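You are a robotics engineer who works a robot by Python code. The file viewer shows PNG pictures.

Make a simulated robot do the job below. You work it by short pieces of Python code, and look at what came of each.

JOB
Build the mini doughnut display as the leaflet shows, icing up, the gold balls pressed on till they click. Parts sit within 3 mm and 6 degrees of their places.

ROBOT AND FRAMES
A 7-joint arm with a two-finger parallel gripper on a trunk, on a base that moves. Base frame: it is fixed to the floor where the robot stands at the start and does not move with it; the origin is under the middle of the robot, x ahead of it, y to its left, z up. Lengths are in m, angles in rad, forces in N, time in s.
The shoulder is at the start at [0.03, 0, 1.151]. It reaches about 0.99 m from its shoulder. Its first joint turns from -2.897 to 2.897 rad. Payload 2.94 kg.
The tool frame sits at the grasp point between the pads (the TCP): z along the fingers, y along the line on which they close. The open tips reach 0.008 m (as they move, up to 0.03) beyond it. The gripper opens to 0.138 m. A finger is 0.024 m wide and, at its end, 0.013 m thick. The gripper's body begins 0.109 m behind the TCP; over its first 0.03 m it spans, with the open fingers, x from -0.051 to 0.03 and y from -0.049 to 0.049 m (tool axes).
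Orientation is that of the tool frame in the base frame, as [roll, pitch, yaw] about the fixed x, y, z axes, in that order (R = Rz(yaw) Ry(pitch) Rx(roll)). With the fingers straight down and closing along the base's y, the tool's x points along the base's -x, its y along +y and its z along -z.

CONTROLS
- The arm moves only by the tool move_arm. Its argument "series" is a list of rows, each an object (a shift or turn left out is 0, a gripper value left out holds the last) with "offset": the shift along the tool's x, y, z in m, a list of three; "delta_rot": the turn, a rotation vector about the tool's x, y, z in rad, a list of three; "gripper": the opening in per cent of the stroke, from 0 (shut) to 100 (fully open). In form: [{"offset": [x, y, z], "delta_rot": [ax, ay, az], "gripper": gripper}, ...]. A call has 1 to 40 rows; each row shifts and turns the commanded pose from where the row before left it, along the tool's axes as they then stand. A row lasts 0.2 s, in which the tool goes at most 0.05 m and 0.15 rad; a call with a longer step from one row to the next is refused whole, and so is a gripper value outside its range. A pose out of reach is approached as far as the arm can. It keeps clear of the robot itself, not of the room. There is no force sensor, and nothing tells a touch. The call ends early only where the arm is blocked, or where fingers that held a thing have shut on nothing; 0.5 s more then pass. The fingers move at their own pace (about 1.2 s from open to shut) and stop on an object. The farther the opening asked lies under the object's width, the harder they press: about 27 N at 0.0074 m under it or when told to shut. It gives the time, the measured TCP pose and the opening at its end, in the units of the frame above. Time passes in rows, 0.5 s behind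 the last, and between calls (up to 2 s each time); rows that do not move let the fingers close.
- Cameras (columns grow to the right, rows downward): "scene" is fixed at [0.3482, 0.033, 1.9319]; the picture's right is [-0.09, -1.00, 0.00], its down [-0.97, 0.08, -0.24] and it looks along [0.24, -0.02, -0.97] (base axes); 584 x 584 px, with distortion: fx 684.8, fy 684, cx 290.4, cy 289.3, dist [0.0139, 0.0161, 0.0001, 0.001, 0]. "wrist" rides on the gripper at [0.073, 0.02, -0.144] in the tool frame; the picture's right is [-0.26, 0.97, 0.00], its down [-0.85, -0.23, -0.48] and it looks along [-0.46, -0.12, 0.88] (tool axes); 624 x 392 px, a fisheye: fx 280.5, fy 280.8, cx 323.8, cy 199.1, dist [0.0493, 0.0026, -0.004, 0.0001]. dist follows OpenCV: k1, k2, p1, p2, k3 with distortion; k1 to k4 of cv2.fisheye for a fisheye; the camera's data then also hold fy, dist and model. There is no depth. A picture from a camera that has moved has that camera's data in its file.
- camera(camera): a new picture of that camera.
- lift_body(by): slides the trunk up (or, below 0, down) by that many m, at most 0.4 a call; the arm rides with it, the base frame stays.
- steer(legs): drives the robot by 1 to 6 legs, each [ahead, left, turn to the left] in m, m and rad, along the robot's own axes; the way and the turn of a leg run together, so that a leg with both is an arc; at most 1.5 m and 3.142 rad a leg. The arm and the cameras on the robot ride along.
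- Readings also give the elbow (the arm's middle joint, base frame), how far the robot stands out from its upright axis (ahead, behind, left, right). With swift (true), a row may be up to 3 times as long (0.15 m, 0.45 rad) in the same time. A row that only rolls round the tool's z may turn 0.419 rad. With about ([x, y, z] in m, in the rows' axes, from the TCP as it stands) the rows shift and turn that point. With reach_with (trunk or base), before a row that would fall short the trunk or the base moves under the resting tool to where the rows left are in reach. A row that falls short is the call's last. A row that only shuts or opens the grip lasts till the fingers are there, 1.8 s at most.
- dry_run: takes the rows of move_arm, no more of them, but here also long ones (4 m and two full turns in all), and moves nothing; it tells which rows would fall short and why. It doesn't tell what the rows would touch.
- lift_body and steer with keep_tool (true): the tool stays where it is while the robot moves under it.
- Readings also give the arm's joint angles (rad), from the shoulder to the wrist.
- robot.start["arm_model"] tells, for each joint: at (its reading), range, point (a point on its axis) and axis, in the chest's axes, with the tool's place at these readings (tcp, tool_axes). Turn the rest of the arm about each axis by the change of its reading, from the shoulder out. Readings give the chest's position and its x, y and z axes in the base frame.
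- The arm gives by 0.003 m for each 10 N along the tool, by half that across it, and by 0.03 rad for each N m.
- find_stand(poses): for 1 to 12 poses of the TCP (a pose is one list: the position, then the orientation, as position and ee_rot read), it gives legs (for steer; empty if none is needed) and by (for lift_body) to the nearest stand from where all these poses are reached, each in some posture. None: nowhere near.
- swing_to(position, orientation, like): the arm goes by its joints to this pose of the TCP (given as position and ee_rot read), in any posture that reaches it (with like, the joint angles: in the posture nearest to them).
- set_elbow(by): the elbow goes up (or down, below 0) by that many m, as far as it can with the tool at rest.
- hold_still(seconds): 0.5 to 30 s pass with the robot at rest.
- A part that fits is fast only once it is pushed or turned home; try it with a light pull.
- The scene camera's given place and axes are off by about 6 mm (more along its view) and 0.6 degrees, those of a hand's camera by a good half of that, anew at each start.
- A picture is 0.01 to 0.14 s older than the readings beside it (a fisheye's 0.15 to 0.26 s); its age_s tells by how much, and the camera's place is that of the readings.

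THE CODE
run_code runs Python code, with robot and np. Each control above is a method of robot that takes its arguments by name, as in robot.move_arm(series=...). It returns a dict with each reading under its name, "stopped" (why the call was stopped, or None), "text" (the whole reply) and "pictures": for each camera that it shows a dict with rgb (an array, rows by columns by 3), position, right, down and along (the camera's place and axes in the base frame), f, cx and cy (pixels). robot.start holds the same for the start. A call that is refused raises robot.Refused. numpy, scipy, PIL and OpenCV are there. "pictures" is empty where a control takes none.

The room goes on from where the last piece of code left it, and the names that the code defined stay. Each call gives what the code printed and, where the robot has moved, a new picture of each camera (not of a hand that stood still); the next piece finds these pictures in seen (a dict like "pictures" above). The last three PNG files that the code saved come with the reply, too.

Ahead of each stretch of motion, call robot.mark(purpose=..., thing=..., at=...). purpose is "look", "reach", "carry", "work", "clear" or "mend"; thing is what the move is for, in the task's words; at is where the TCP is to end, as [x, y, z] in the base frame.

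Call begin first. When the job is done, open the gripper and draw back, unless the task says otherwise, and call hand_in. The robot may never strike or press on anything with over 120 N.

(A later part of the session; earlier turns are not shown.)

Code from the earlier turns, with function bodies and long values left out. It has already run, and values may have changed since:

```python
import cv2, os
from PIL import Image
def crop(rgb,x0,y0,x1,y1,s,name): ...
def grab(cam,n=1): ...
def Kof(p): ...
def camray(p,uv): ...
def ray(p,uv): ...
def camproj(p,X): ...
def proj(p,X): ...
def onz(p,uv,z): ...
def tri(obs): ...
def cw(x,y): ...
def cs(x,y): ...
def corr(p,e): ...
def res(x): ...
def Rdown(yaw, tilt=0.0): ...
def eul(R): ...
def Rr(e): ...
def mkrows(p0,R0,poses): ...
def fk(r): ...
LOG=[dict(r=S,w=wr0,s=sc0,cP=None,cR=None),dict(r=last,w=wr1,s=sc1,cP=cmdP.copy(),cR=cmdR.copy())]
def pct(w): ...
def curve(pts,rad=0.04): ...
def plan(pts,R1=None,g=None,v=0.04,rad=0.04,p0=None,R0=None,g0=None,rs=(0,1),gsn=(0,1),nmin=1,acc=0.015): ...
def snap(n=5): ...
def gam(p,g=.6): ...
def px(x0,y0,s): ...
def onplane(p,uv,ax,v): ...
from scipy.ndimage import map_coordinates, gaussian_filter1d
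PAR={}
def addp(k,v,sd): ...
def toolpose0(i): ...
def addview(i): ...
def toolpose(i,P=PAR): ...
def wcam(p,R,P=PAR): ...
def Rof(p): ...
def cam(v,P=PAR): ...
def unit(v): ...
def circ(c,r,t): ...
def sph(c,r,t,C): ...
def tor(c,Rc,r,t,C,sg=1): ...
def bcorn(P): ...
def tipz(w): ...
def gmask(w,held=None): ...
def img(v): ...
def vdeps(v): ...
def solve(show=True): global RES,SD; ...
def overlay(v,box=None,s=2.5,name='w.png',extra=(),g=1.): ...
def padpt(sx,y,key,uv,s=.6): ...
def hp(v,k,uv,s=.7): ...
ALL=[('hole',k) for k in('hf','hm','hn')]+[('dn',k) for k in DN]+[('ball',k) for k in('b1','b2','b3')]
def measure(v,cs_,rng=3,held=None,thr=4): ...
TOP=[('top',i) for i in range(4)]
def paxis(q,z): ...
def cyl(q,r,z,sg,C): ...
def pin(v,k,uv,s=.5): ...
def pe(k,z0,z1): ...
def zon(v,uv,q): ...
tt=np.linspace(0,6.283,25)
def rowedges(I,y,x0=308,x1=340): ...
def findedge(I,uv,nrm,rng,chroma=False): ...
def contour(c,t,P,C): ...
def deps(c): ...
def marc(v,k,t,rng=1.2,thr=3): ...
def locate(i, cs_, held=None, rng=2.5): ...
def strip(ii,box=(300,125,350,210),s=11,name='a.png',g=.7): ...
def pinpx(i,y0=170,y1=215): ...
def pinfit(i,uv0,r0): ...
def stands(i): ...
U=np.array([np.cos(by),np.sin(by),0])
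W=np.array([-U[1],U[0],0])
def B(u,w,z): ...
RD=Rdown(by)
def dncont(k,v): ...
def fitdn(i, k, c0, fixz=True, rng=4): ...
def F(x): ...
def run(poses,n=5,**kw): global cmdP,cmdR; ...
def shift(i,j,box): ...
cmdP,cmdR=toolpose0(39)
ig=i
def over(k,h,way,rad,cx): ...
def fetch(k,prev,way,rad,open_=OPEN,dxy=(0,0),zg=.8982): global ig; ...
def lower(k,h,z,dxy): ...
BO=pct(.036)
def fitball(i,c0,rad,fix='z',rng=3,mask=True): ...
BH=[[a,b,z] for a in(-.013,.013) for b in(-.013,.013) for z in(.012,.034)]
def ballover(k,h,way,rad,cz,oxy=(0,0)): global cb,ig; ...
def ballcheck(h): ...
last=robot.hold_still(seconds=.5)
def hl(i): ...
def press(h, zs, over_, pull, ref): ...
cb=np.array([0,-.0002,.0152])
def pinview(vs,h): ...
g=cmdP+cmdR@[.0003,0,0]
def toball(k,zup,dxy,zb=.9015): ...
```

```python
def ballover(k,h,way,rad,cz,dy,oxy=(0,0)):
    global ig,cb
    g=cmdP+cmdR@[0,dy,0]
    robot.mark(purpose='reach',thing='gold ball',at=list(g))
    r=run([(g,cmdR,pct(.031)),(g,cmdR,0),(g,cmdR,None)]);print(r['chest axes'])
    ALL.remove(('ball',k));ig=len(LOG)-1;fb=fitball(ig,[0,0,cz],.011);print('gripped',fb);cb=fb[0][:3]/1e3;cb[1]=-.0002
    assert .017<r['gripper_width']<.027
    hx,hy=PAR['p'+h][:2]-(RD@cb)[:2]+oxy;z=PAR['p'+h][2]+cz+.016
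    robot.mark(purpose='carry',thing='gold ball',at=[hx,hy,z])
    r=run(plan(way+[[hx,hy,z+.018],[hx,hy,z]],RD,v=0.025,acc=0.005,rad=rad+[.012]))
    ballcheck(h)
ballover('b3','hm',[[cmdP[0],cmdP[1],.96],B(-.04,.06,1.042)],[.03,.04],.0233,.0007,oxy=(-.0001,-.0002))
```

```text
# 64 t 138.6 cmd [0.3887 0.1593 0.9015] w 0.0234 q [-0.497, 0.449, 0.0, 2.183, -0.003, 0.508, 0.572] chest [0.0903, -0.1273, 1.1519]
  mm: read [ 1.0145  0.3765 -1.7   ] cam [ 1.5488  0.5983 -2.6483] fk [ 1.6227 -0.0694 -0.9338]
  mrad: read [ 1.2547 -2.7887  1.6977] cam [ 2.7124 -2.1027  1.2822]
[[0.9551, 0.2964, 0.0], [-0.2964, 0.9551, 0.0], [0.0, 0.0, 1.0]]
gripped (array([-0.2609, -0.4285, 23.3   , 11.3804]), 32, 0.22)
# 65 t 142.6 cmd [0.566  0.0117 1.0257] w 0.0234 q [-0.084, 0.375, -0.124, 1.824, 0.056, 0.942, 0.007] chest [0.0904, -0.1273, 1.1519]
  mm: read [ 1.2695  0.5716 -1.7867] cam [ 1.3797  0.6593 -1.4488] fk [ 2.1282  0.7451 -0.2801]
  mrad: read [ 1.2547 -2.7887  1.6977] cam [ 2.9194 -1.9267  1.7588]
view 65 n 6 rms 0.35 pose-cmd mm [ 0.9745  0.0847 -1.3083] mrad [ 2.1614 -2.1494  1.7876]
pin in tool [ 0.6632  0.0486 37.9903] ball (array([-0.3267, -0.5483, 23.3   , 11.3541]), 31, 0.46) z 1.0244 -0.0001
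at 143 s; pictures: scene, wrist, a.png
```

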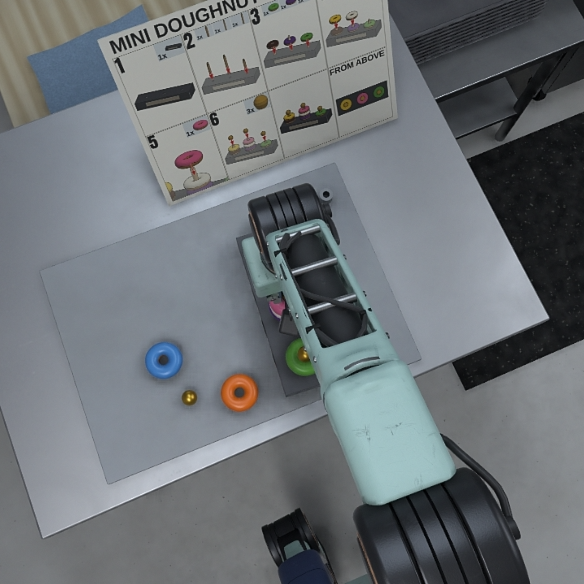

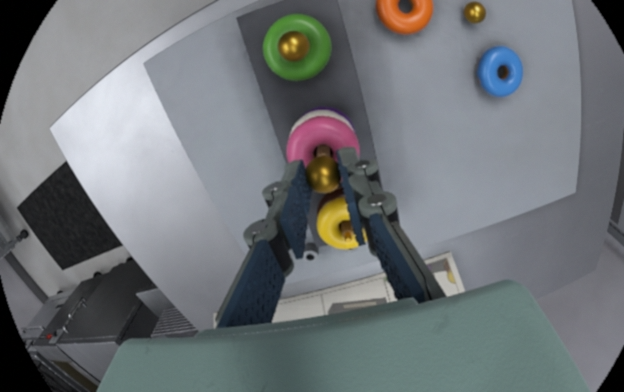

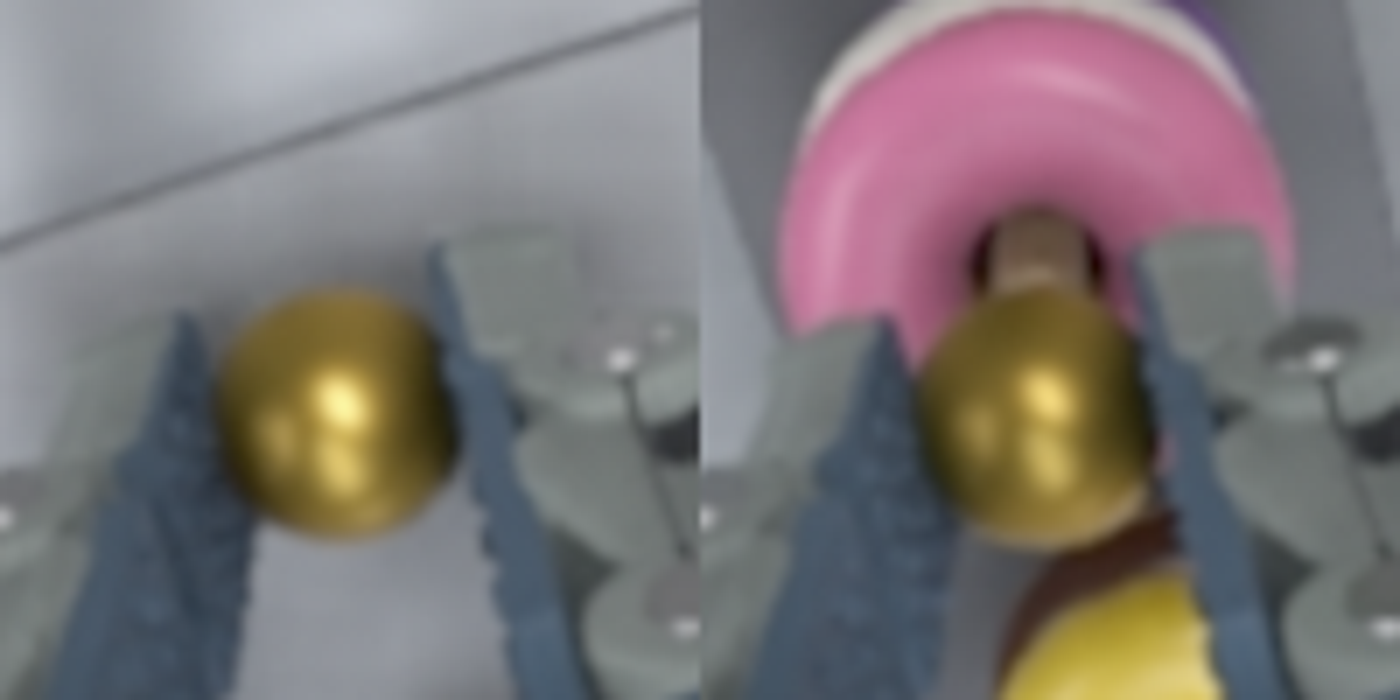

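```python
g=cmdP+cmdR@[.0009,0,.009]
robot.mark(purpose='carry',thing='gold ball',at=list(g))
r=run(plan([g+[0,0,.007],g],v=.003,acc=.004,rad=.0005));ballcheck('hm');print(hl(len(LOG)-1)-hl(65))
```

```text
# 66 t 143.7 cmd [0.5652 0.0115 1.0167] w 0.0234 q [-0.084, 0.382, -0.124, 1.84, 0.058, 0.92, 0.007] chest [0.0904, -0.1273, 1.1519]
  mm: read [0.5464 0.7741 0.2133] cam [-0.3945  0.4118 -0.7204] fk [0.9567 0.2853 0.6541]
  mrad: read [ 0.8031 -0.8404  1.6972] cam [ 1.7021 -2.2584  2.0912]
view 66 n 6 rms 0.32 pose-cmd mm [ 0.1115  0.4616 -0.7643] mrad [ 1.4276 -1.6414  2.0621]
pin in tool [-1.0332 -0.4847 29.5373] ball (array([-0.3045, -0.3884, 23.3   , 11.4606]), 29, 0.45) z 1.0159 -0.0001
[0.0019 0.027 ]
at 144 s; pictures: scene, wrist, a.png
```

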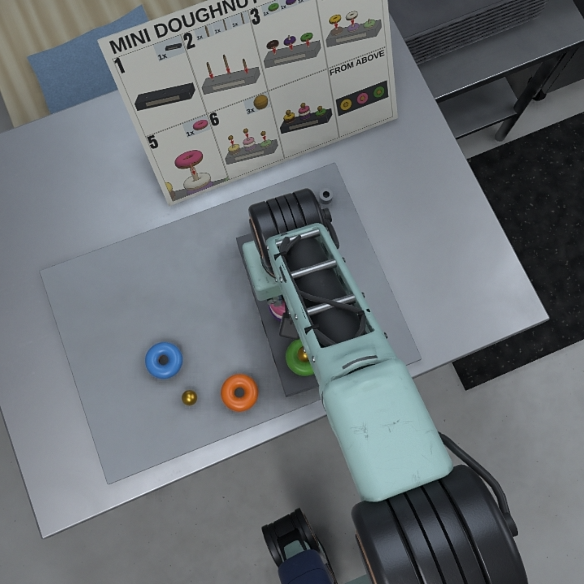

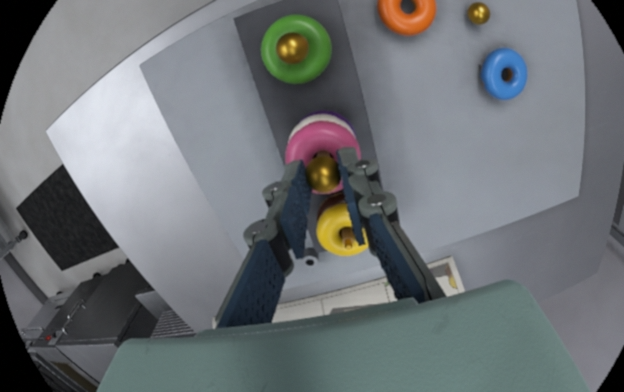

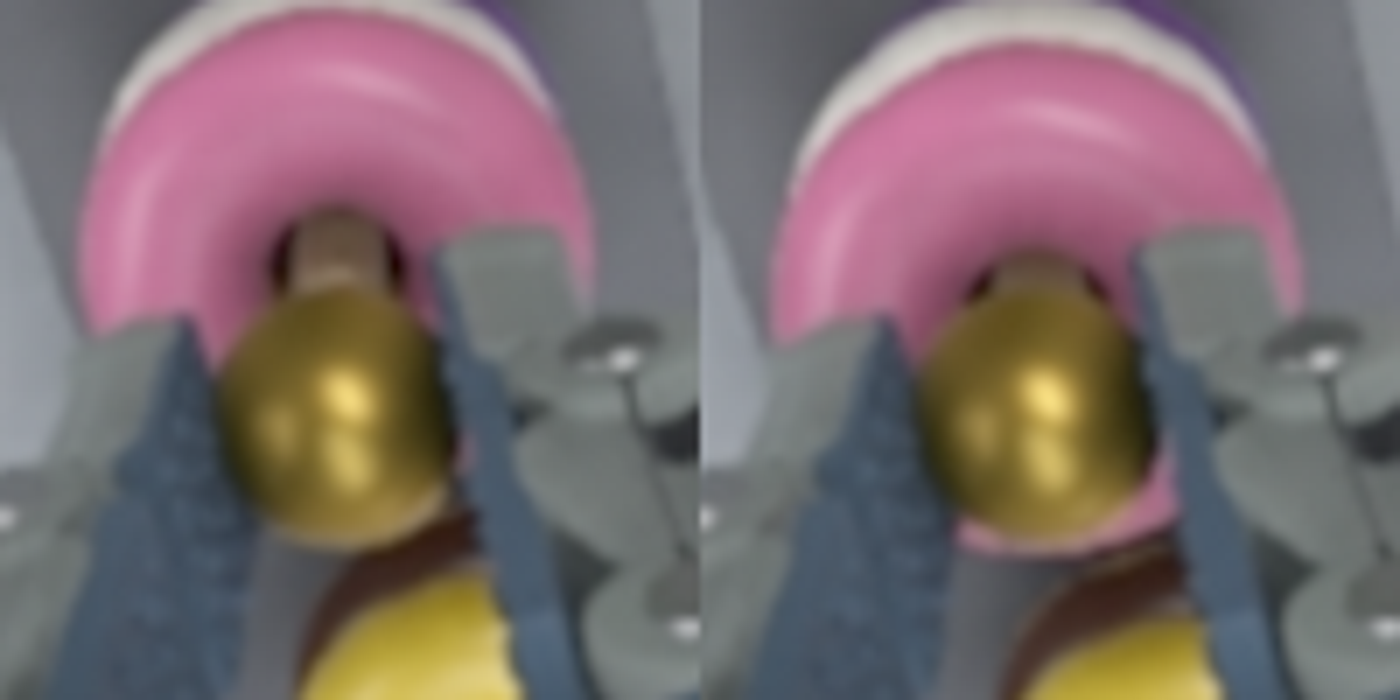

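```python
def press(h,zs,over_,dx,ref):
    s=cmdP+cmdR@[*dx,0];s[2]=zs;g=s+cmdR@(np.array([.17,-.06,1])*over_)
    robot.mark(purpose='work',thing='gold ball',at=list(g))
    r=run([(s+[0,0,.001],RD,None),((s+g)/2,RD,None),(g,RD,None)]);ballcheck(h);print(hl(len(LOG)-1)-hl(ref))
    g=s+[0,0,.0145]
    robot.mark(purpose='work',thing='gold ball',at=list(g))
    r=run([(s-[0,0,.001],RD,None),(s+[0,0,.005],RD,None),(s+[0,0,.011],RD,None),(g,RD,None),(g,RD,None),(g,RD,None)],n=10);ballcheck(h);print(hl(len(LOG)-1)-hl(ref))
    pinview([ref,len(LOG)-1],h)
press('hm',1.0115,.008,(-.0005,-.0002),65)
```

```text
# 67 t 144.8 cmd [0.5645 0.0107 1.0035] w 0.0234 q [-0.08, 0.391, -0.122, 1.848, 0.059, 0.897, 0.003] chest [0.0887, -0.1272, 1.1511]
  mm: read [ 2.2314 -0.5699  6.4   ] cam [0.2913 0.5636 6.7853] fk [1.7444 0.4924 7.1199]
  mrad: read [  4.2609 -11.3306   1.7064] cam [ 4.9728 -7.8552  1.1101]
view 67 n 6 rms 0.36 pose-cmd mm [ 1.2586 -0.0159  5.4852] mrad [ 4.7674 -9.3174  1.525 ]
pin in tool [-0.7125  0.8921 22.6092] ball (array([-0.1999, -0.6309, 23.3   , 11.5583]), 29, 0.53) z 1.009 0.0012
[0.0145 0.1724]
# 68 t 146.0 cmd [0.5657 0.0114 1.026 ] w 0.0234 q [-0.082, 0.372, -0.124, 1.829, 0.056, 0.942, 0.007] chest [0.0894, -0.1273, 1.1505]
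  mm: read [ 0.5142 -0.1435 -1.4   ] cam [ 0.0257  0.0019 -2.1625] fk [-0.0497 -0.3863 -2.0709]
  mrad: read [ 0.3278 -4.0304  2.6957] cam [ 3.0807 -1.9264  2.2142]
view 68 n 6 rms 0.41 pose-cmd mm [ 0.5666 -0.1037 -2.4932] mrad [ 1.7306 -3.213   2.3376]
pin in tool [-0.1448  0.3646 37.1212] ball (array([-0.3879, -0.554 , 23.3   , 11.3011]), 30, 0.39) z 1.0235 0.0
[-0.0019  0.0724]
at 146 s; pictures: scene, wrist, a.png, w.png
```

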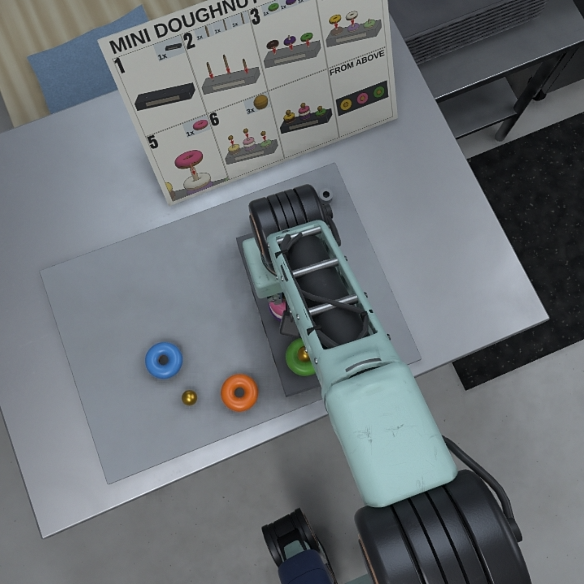

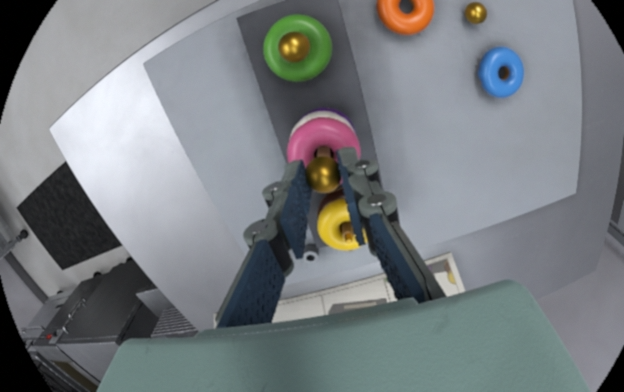

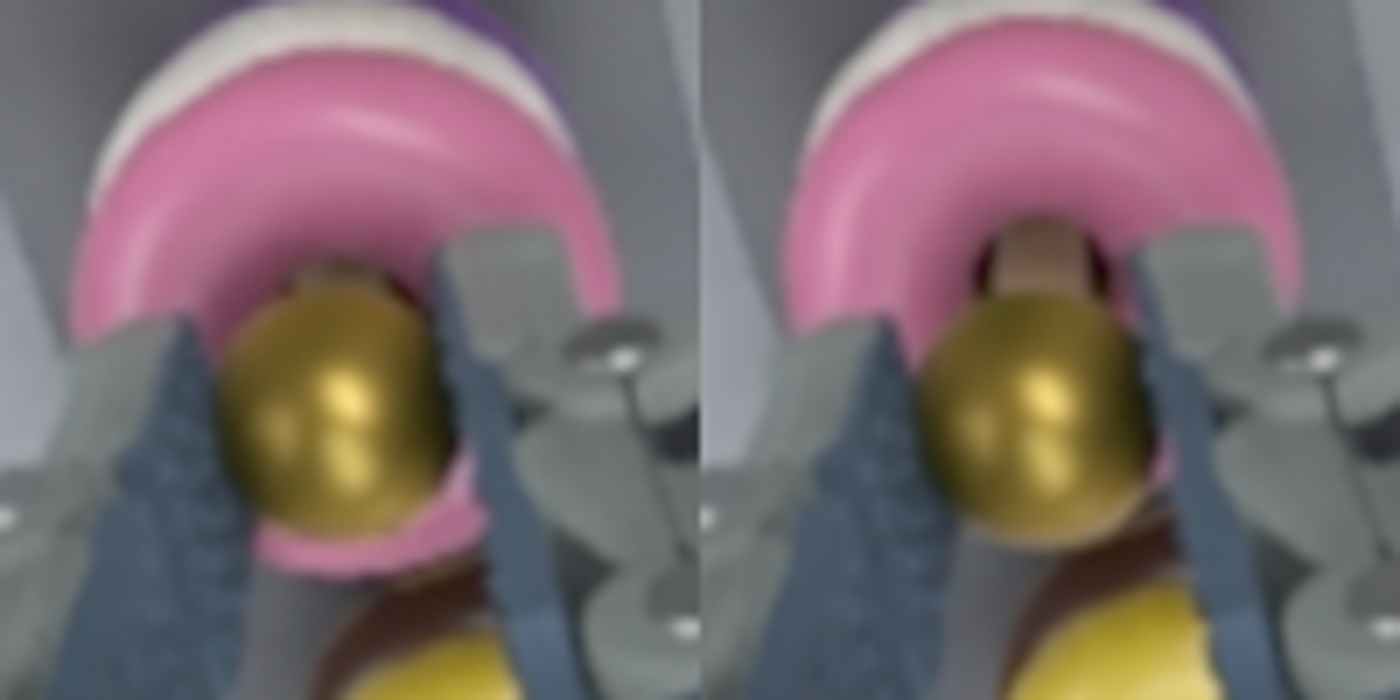

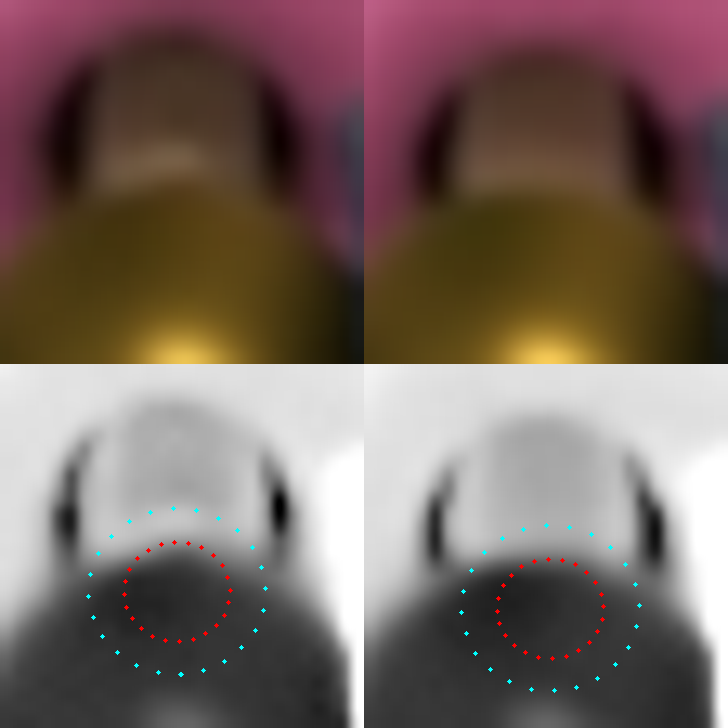

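```python
def rimtab(v,h):
    uv=proj(cam(v),np.r_[PAR['p'+h][:2]-.005*U[:2],PAR['p'+h][2]-.0098])[0];c=proj(cam(v),np.r_[PAR['p'+h][:2],PAR['p'+h][2]-.0098])[0]
    yy,xx=np.mgrid[-4:5,-6:7];print(v,uv);print(np.round(map_coordinates(img(v)[...,2],[yy+uv[1],xx+c[0]],order=1)).astype(int))
rimtab(65,'hm');rimtab(68,'hm');rimtab(52,'hn');rimtab(61,'hn')
```

```text
65 [321.2833 152.8688]
[[30 37 36 34 35 35 34 34 34 35 35 34 28]
 [32 39 37 36 36 35 33 33 34 35 36 35 28]
 [33 41 39 37 37 36 34 34 35 35 36 36 29]
 [36 43 42 41 42 42 41 39 38 37 38 38 30]
 [39 48 48 48 52 54 54 52 46 42 42 40 31]
 [43 53 55 56 58 60 59 57 50 46 44 42 33]
 [44 53 55 53 52 49 47 46 44 43 41 40 33]
 [38 43 43 39 35 31 29 29 32 35 36 36 31]
 [28 28 25 22 20 19 19 21 23 27 30 31 29]]
68 [322.0051 154.1513]
[[37 39 37 36 35 35 35 35 36 37 38 34 21]
 [39 41 39 38 38 37 37 37 37 38 39 36 22]
 [42 44 43 42 42 40 40 40 40 40 41 38 23]
 [46 48 46 46 45 45 44 44 44 44 45 41 26]
 [49 51 50 49 49 48 47 47 47 47 48 43 28]
 [48 50 48 47 46 44 45 45 45 46 48 44 30]
 [38 38 36 34 33 33 34 35 37 39 43 41 30]
 [24 21 19 18 19 20 21 23 25 29 33 35 29]
 [14 12 11 11 12 14 15 17 19 22 25 27 27]]
52 [321.7333 155.1553]
[[26 31 31 29 27 26 26 25 24 25 25 23 16]
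 [30 34 33 31 29 28 28 27 26 26 26 25 19]
 [33 38 38 36 33 32 32 30 29 29 29 27 21]
 [36 42 42 40 37 36 35 34 32 32 32 31 25]
 [36 42 42 38 35 34 34 34 33 33 33 32 27]
 [31 35 34 31 29 28 29 30 30 31 32 31 27]
 [25 24 23 21 21 22 23 24 25 26 27 28 26]
 [19 18 17 17 17 18 19 20 21 21 22 23 24]
 [16 15 15 15 16 16 17 18 19 19 20 20 21]]
61 [321.1137 155.2386]
[[25 29 27 25 24 23 23 23 23 23 24 23 17]
 [27 31 29 27 26 25 25 25 24 25 26 26 20]
 [32 34 32 30 29 29 28 28 27 27 28 29 24]
 [36 38 36 34 34 33 33 32 31 30 31 31 26]
 [40 42 40 39 38 38 37 36 36 35 35 34 28]
 [43 46 45 43 43 43 42 41 40 39 39 38 30]
 [47 50 49 48 47 47 46 45 45 44 43 41 33]
 [48 53 52 51 49 49 48 47 47 47 46 44 36]
 [48 51 49 47 44 43 43 42 43 43 44 43 37]]
at 146 s; pictures: none, as the robot has not moved
```

```python
g=cmdP+[0,0,.0035]
robot.mark(purpose='work',thing='gold ball',at=list(g))
r=run([(g,RD,None)]*3,n=10);ballcheck('hm');pinview([65,68,len(LOG)-1],'hm');rimtab(len(LOG)-1,'hm')
```

```text
# 69 t 146.7 cmd [0.5657 0.0114 1.0295] w 0.0234 q [-0.086, 0.367, -0.124, 1.824, 0.052, 0.951, 0.01] chest [0.0894, -0.1274, 1.1505]
  mm: read [ 0.0142 -0.5435 -0.8   ] cam [-0.0572  0.348  -2.1863] fk [-0.0223  0.7651 -1.735 ]
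  mrad: read [-0.6463 -4.2566  2.6937] cam [-0.0813 -4.1282  2.2254]
view 69 n 6 rms 0.52 pose-cmd mm [ 0.3981  0.6404 -2.467 ] mrad [-0.0482 -4.4713  2.3267]
pin in tool [-0.094  -0.3197 40.6475] ball (array([-0.3533, -0.5178, 23.3   , 11.264 ]), 31, 0.33) z 1.027 0.0
69 [321.1404 152.7148]
[[27 38 39 37 37 37 37 36 36 37 39 40 35]
 [29 41 42 39 39 39 38 38 38 39 40 41 36]
 [31 44 45 43 43 42 42 41 41 41 42 43 37]
 [35 48 50 48 47 47 46 45 45 45 45 46 40]
 [40 53 54 52 52 51 51 50 49 49 50 50 43]
 [45 56 57 55 55 54 54 53 52 52 53 53 46]
 [46 57 57 55 54 53 52 52 51 51 53 53 47]
 [41 50 48 46 43 42 42 43 43 44 46 49 45]
 [31 34 31 28 27 26 28 29 30 32 36 40 40]]
at 147 s; pictures: scene, wrist, a.png, w.png
```

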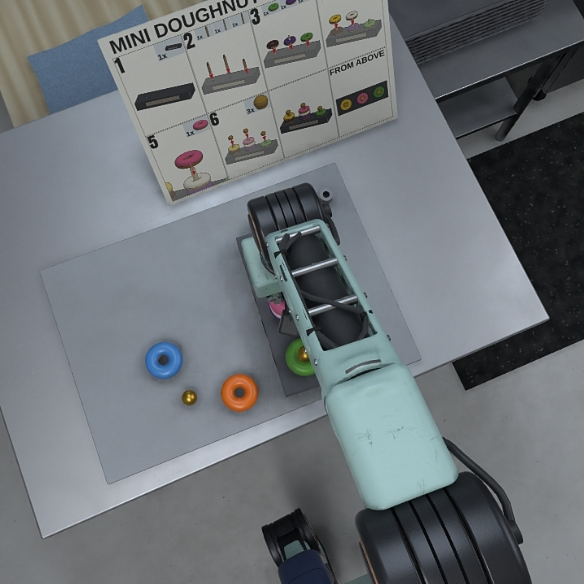

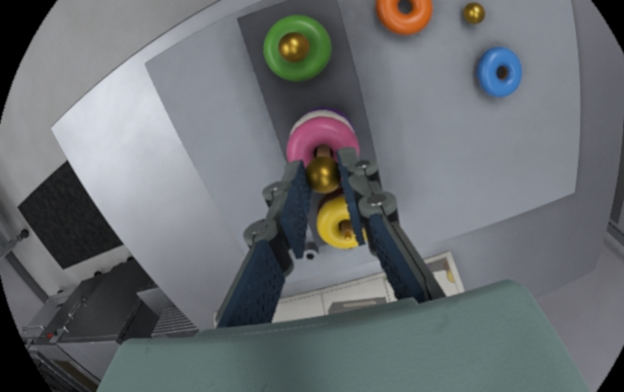

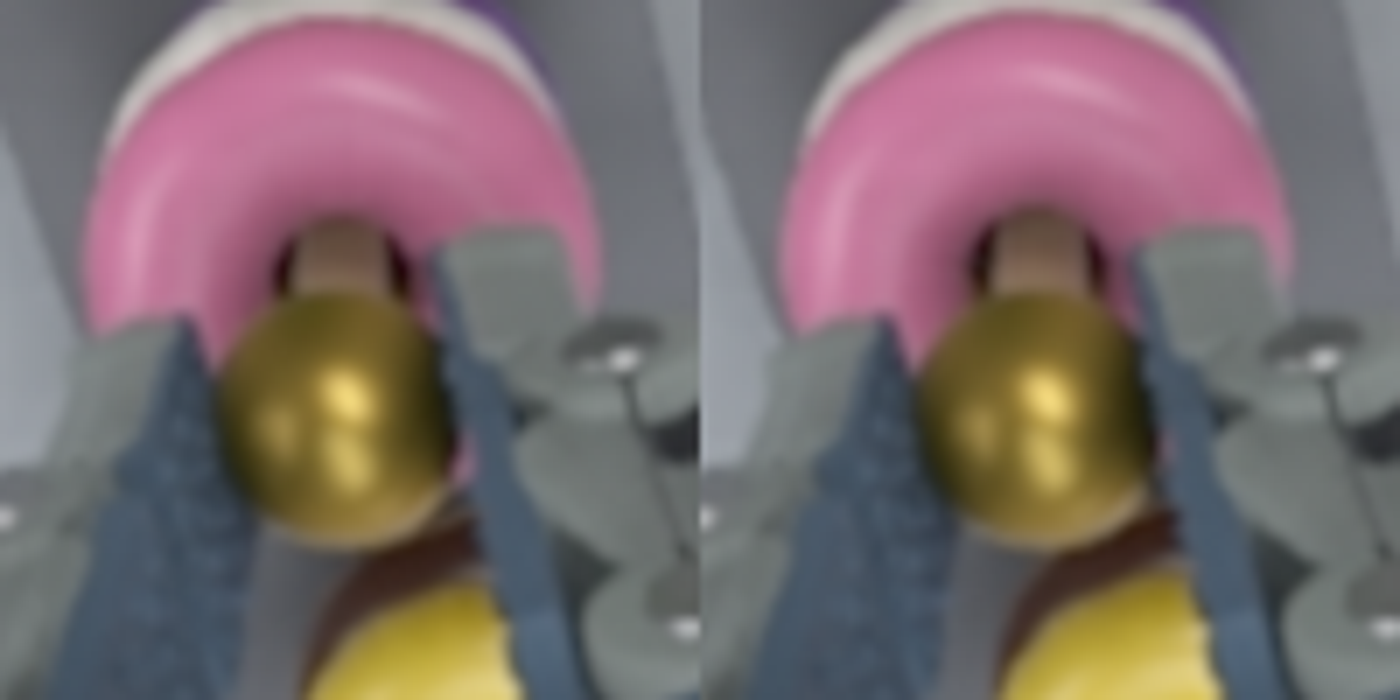

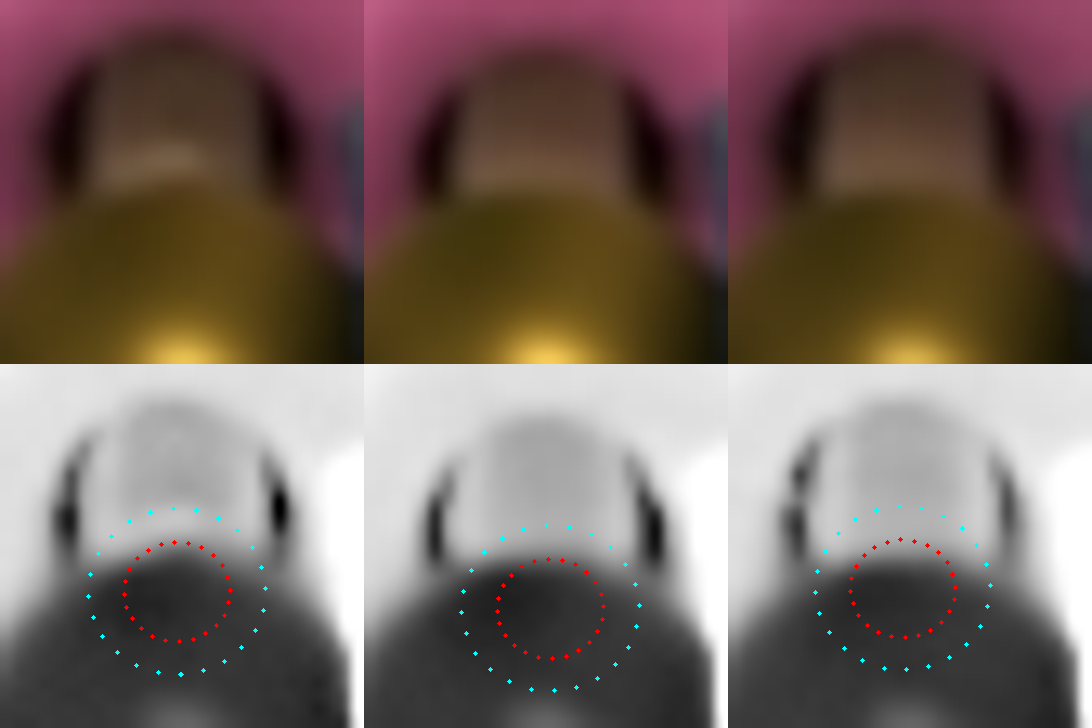

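```python
g=cmdP+cmdR@[.0001,0,0];g[2]=1.0090
robot.mark(purpose='work',thing='gold ball',at=list(g))
r=run(plan([g],v=.005,acc=.004));ballcheck('hm');print(hl(len(LOG)-1)-hl(65))
assert toolpose(len(LOG)-1)[0][2]<1.0112
toball('b2',1.056,(-.0003,-.0001),zb=.9025)
```

```text
# 70 t 148.2 cmd [0.5656 0.0114 1.009 ] w 0.0234 q [-0.08, 0.393, -0.12, 1.845, 0.058, 0.904, 0.005] chest [0.089, -0.1275, 1.1505]
  mm: read [-0.4883 -0.421   1.2   ] cam [-0.489   0.1256  1.3933] fk [-0.2108  0.0325  0.5896]
  mrad: read [ 0.5541 -5.0044  2.6954] cam [ 2.4041 -3.9539  0.8764]
view 70 n 6 rms 0.39 pose-cmd mm [0.2524 0.149  0.3179] mrad [ 1.8575 -4.4093  1.513 ]
pin in tool [-0.5159  0.0643 22.934 ] ball (array([-0.263 , -0.4812, 23.3   , 11.5467]), 30, 0.59) z 1.0093 0.0005
[-0.0093  0.1018]
t 148.8 cmd [0.5656 0.0114 1.0102] read-cmd [ 1.3117 -0.121  -0.4   ] w 0.0365
# 71 t 152.2 cmd [0.4405 0.174  0.9025] w 0.0365 q [-0.473, 0.527, -0.044, 2.021, 0.035, 0.59, 0.478] chest [0.0893, -0.1274, 1.1504]
  mm: read [-0.1269  0.9296 -0.5   ] cam [ 0.6235 -0.4794 -0.4255] fk [ 0.799   0.0468 -0.8797]
  mrad: read [ 0.5541 -5.0044  2.6954] cam [ 1.7112 -4.9932  1.457 ]
[[0.9551, 0.2964, 0.0001], [-0.2964, 0.9551, 0.0], [-0.0001, 0.0, 1.0]]
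view 71 n 5 rms 0.59 pose-cmd mm [ 0.7999  0.2026 -1.7009] mrad [ 2.0702 -4.864   1.3991]
[ 0.6334 -0.0086 23.6871] (array([ 0.818 ,  0.0904, 23.6871, 11.1683]), 48, 0.33)
at 152 s; pictures: scene, wrist, a.png, w.png
```

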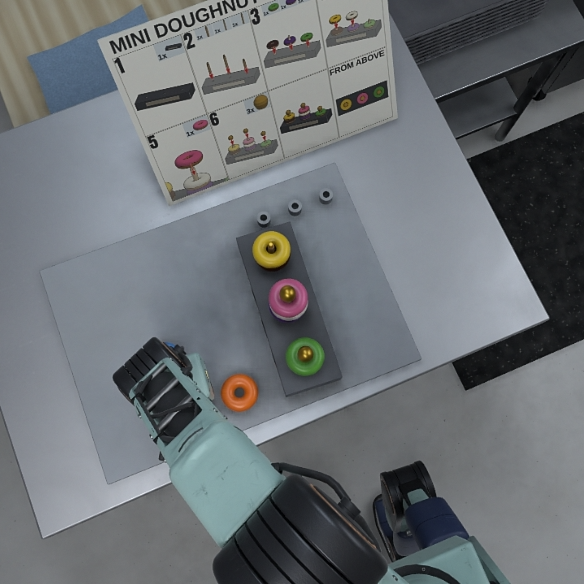

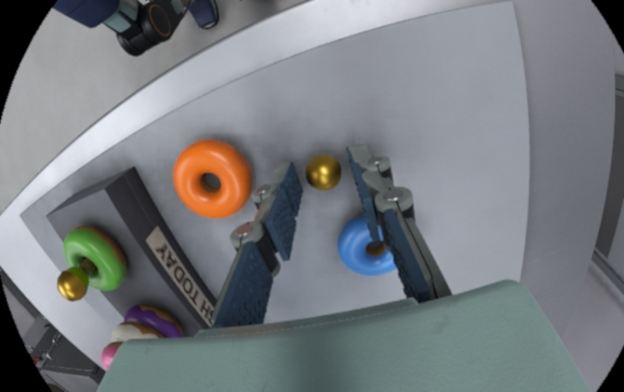

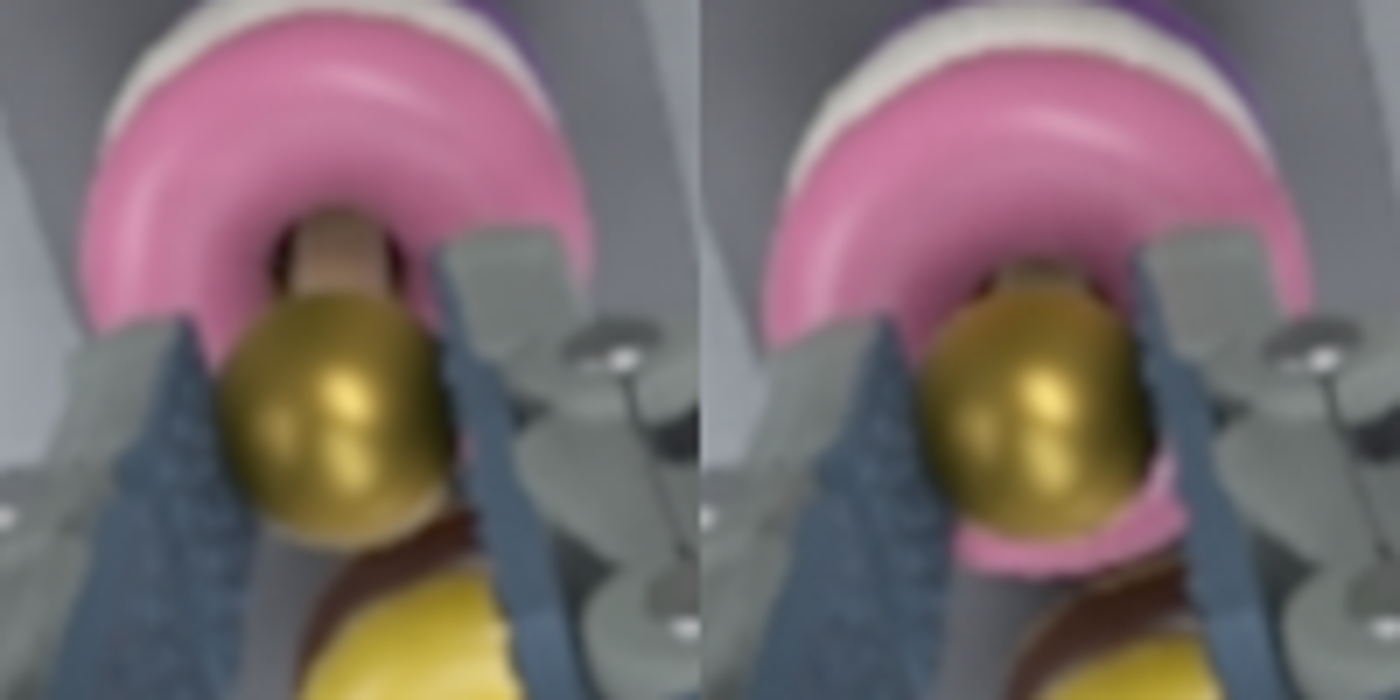

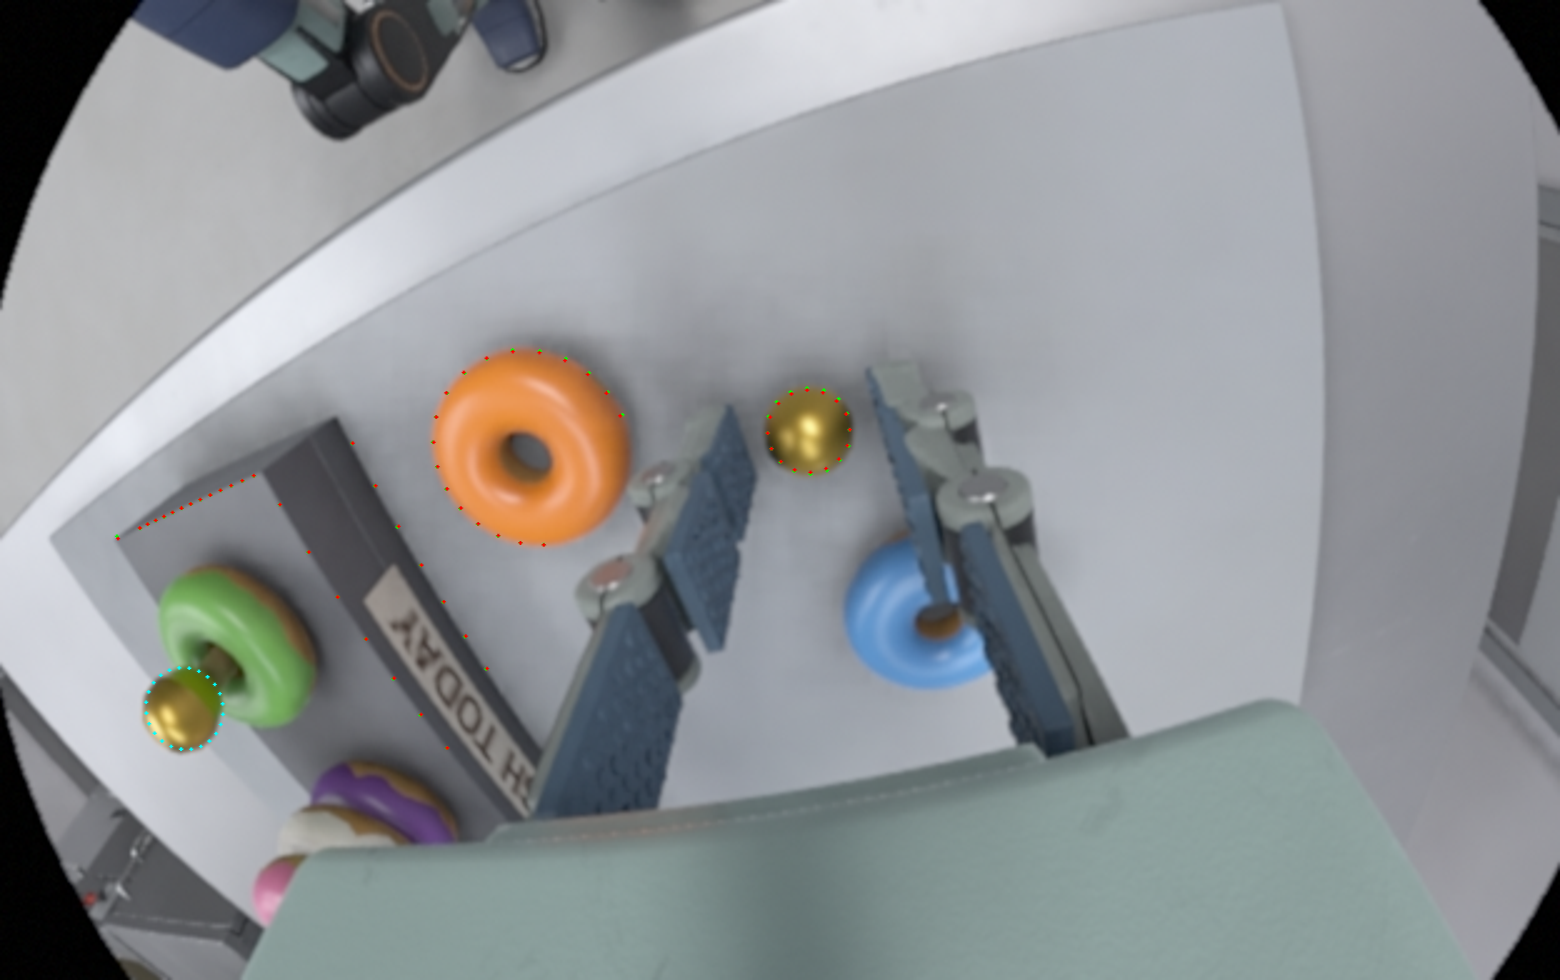

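```python
robot.mark(purpose='reach',thing='gold ball',at=list(cmdP))
r=run([(cmdP,cmdR,0),(cmdP,cmdR,None)]);cz=.0237
ALL.remove(('ball','b2'));ig=len(LOG)-1;fb=fitball(ig,[0,0,cz],.011);print('gripped',fb);cb=fb[0][:3]/1e3;cb[1]=-.0002
assert .017<r['gripper_width']<.027
hx,hy=PAR['phf'][:2]-(RD@cb)[:2]+[-.0007,-.0003];z=PAR['phf'][2]+cz+.0175
robot.mark(purpose='carry',thing='gold ball',at=[hx,hy,z])
r=run(plan([[cmdP[0],cmdP[1],.955],B(.06,.075,1.022),[hx,hy,z+.017],[hx,hy,z]],RD,v=0.025,acc=0.005,rad=[.03,.04,.012]),n=10)
def ballcheck(h):
    i=len(LOG)-1;p,R=locate(i,ALL+TOP,BH);stands(i);p,R=locate(i,ALL+TOP,BH);print('pin in tool',R.T@(PAR['p'+h]-p)*1e3,'ball',fitball(i,cb,.011),'z',p[2].round(4),last['chest axes'][0][2])
    strip([i-1,i],(275,115,375,215),7)
ballcheck('hf');iref=len(LOG)-1;pinview([65,iref],'hf');rimtab(iref,'hf');overlay(iref,name='base.png',g=.7)
```

```text
# 72 t 153.1 cmd [0.4405 0.174  0.9025] w 0.0233 q [-0.473, 0.525, -0.044, 2.023, 0.035, 0.59, 0.478] chest [0.0894, -0.1273, 1.1504]
  mm: read [-0.1269  0.8296 -0.5   ] cam [ 0.6332 -0.4797 -0.4203] fk [ 0.4316 -0.2417 -0.5024]
  mrad: read [ 0.5541 -5.0044  2.6954] cam [ 1.7095 -5.0611  1.4554]
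gripped (array([ 0.6627, -0.2894, 23.7   , 11.2279]), 32, 0.26)
# 73 t 157.2 cmd [0.6491 0.0308 1.007 ] w 0.0233 q [-0.044, 0.6, -0.103, 1.511, 0.068, 1.026, -0.003] chest [0.0894, -0.1273, 1.1504]
  mm: read [-0.6697 -0.899  -0.0234] cam [-3.0162 -1.2135 -1.7507] fk [-0.2086 -0.3659 -0.297 ]
  mrad: read [ 0.5541 -5.0044  2.6954] cam [ 1.7887 -4.9695  3.8678]
view 73 n 2 rms 0.31 pose-cmd mm [-1.9184 -0.7959 -1.5222] mrad [ 1.3267 -5.0771  3.0721]
view 73 n 3 rms 0.39 pose-cmd mm [-1.445  -0.6836 -1.4167] mrad [ 1.3794 -5.301   3.06  ]
pin in tool [-1.4316  0.2651 39.7917] ball (array([ 0.5232, -0.2629, 23.7   , 11.2551]), 27, 0.64) z 1.0056 0.0
73 [322.3756 154.538 ]
[[22 28 27 25 24 23 22 21 21 22 23 20 11]
 [26 32 31 29 27 25 24 23 23 24 25 24 17]
 [30 35 34 32 30 28 27 26 26 26 28 27 21]
 [31 36 35 32 30 29 29 28 29 29 29 28 21]
 [28 31 30 28 27 27 28 28 29 29 30 28 21]
 [23 24 23 22 22 23 24 25 26 27 28 28 23]
 [19 19 17 17 17 18 19 21 22 24 26 27 25]
 [17 16 15 15 15 16 17 19 20 21 23 24 25]
 [15 15 14 14 15 15 16 18 19 20 21 21 22]]
at 157 s; pictures: scene, wrist, a.png, w.png, base.png
```

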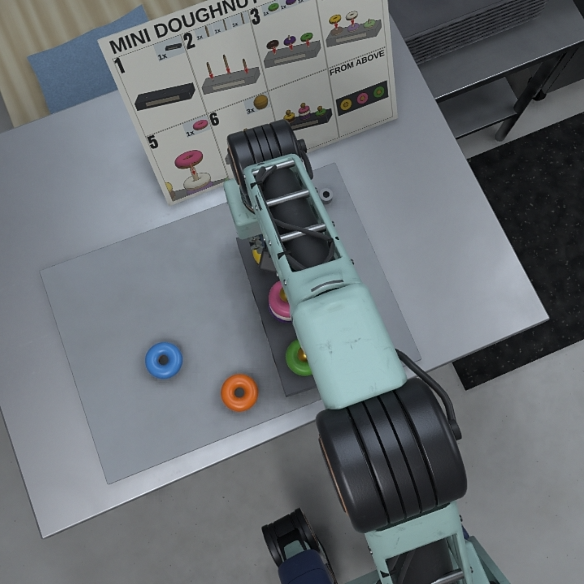

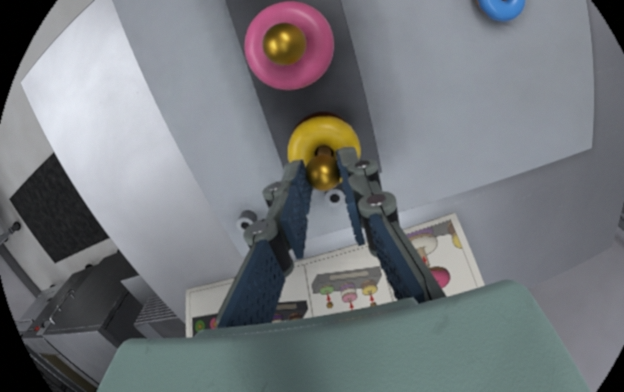

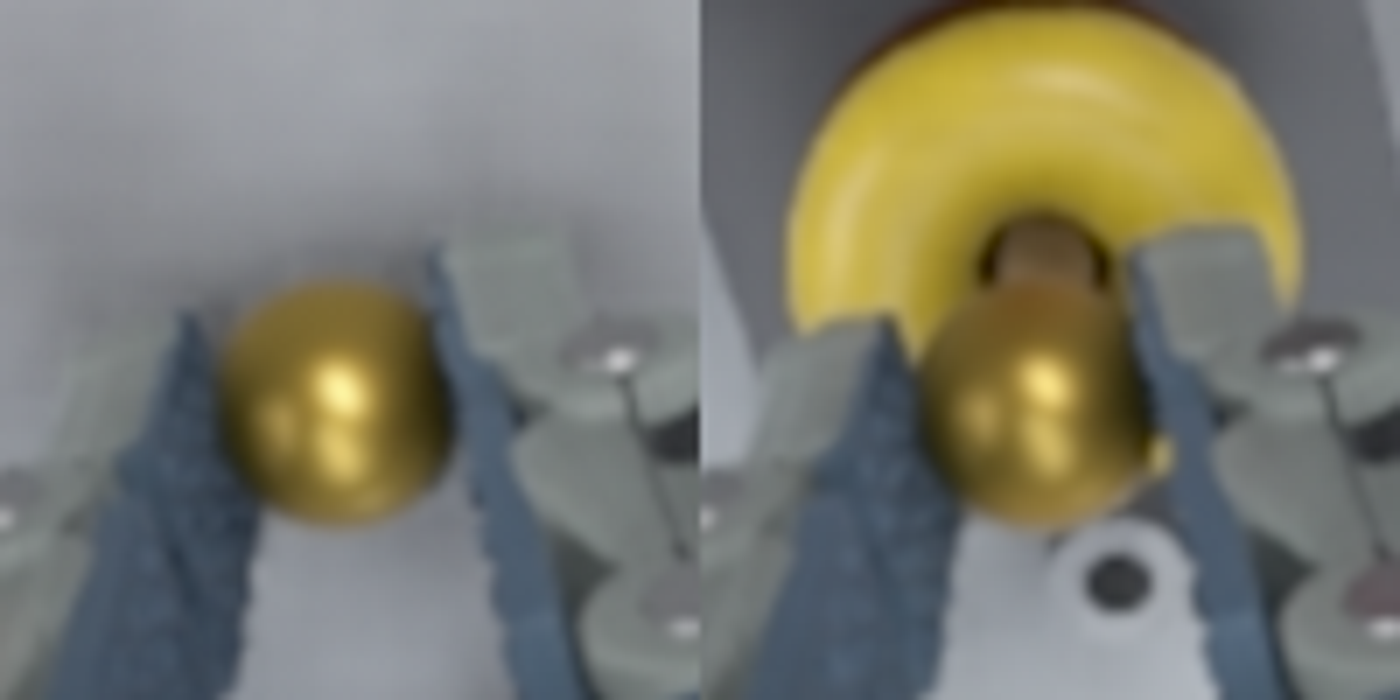

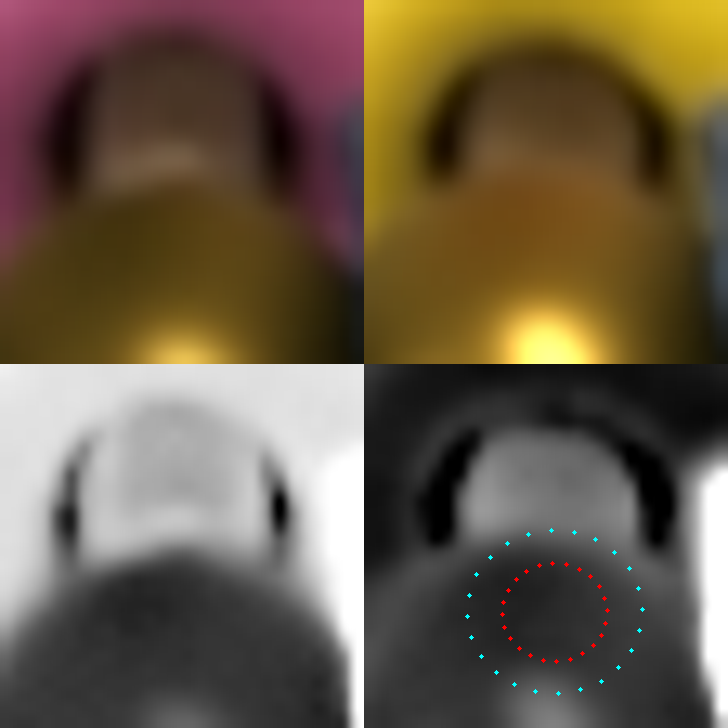

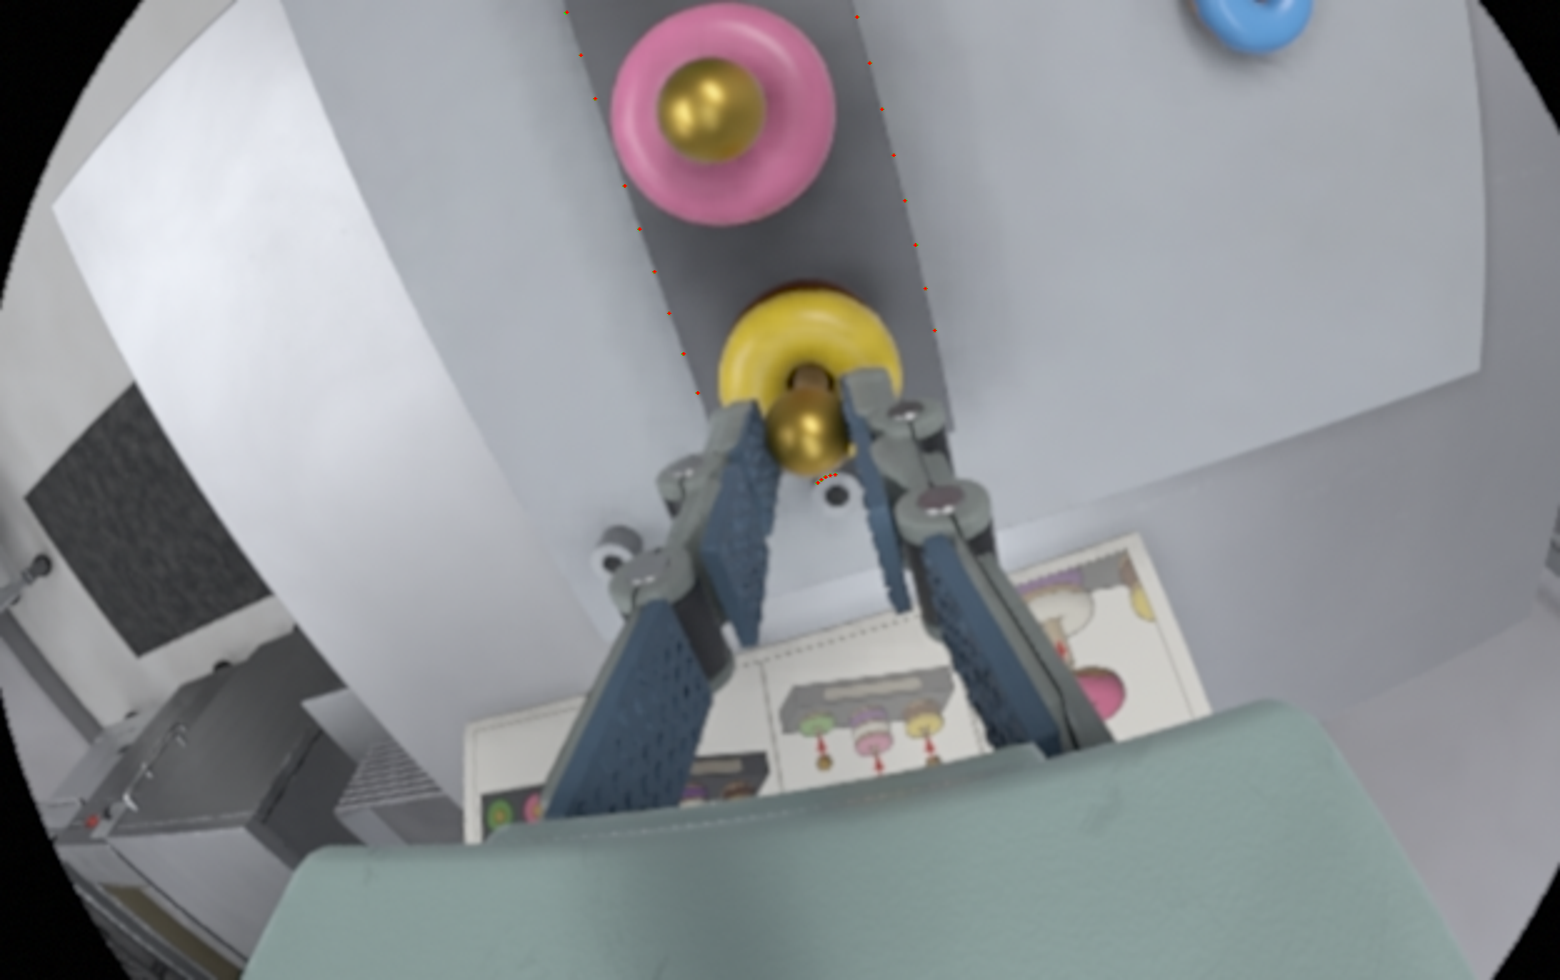

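```python
def blob(v,X,r=8):
    uv=proj(cam(v),X)[0];x0,y0=np.round(uv).astype(int);yy,xx=np.mgrid[y0-r:y0+r+1,x0-r:x0+r+1];I=img(v)[yy,xx].mean(-1);ok=np.hypot(yy-uv[1],xx-uv[0])<r-1.5
    m=np.clip((np.percentile(I[ok],80)*.85-I),0,None)*ok;c=np.array([(m*xx).sum(),(m*yy).sum()])/m.sum();return (onz(cam(v),c,X[2])[0]-X)@np.c_[U,W]*1e3
for v in(37,42,43,73): print(v,blob(v,np.r_[PAR['stall'],PAR['st'][0]]) if v!=42 else '')
p,R=toolpose(73);c0=R.T@(np.r_[PAR['phm'][:2],.9862]-p);print(c0*1e3,fitball(73,c0,.0113,mask=False))
```

```text
37 [0.0373 0.0579]
42 
43 [ 0.046  -0.0407]
73 [-0.603   0.0067]
[83.3391  0.6636 18.9507] (array([83.7894,  0.9509, 18.9507, 11.4946]), 48, 0.2)
at 157 s; pictures: none, as the robot has not moved
```

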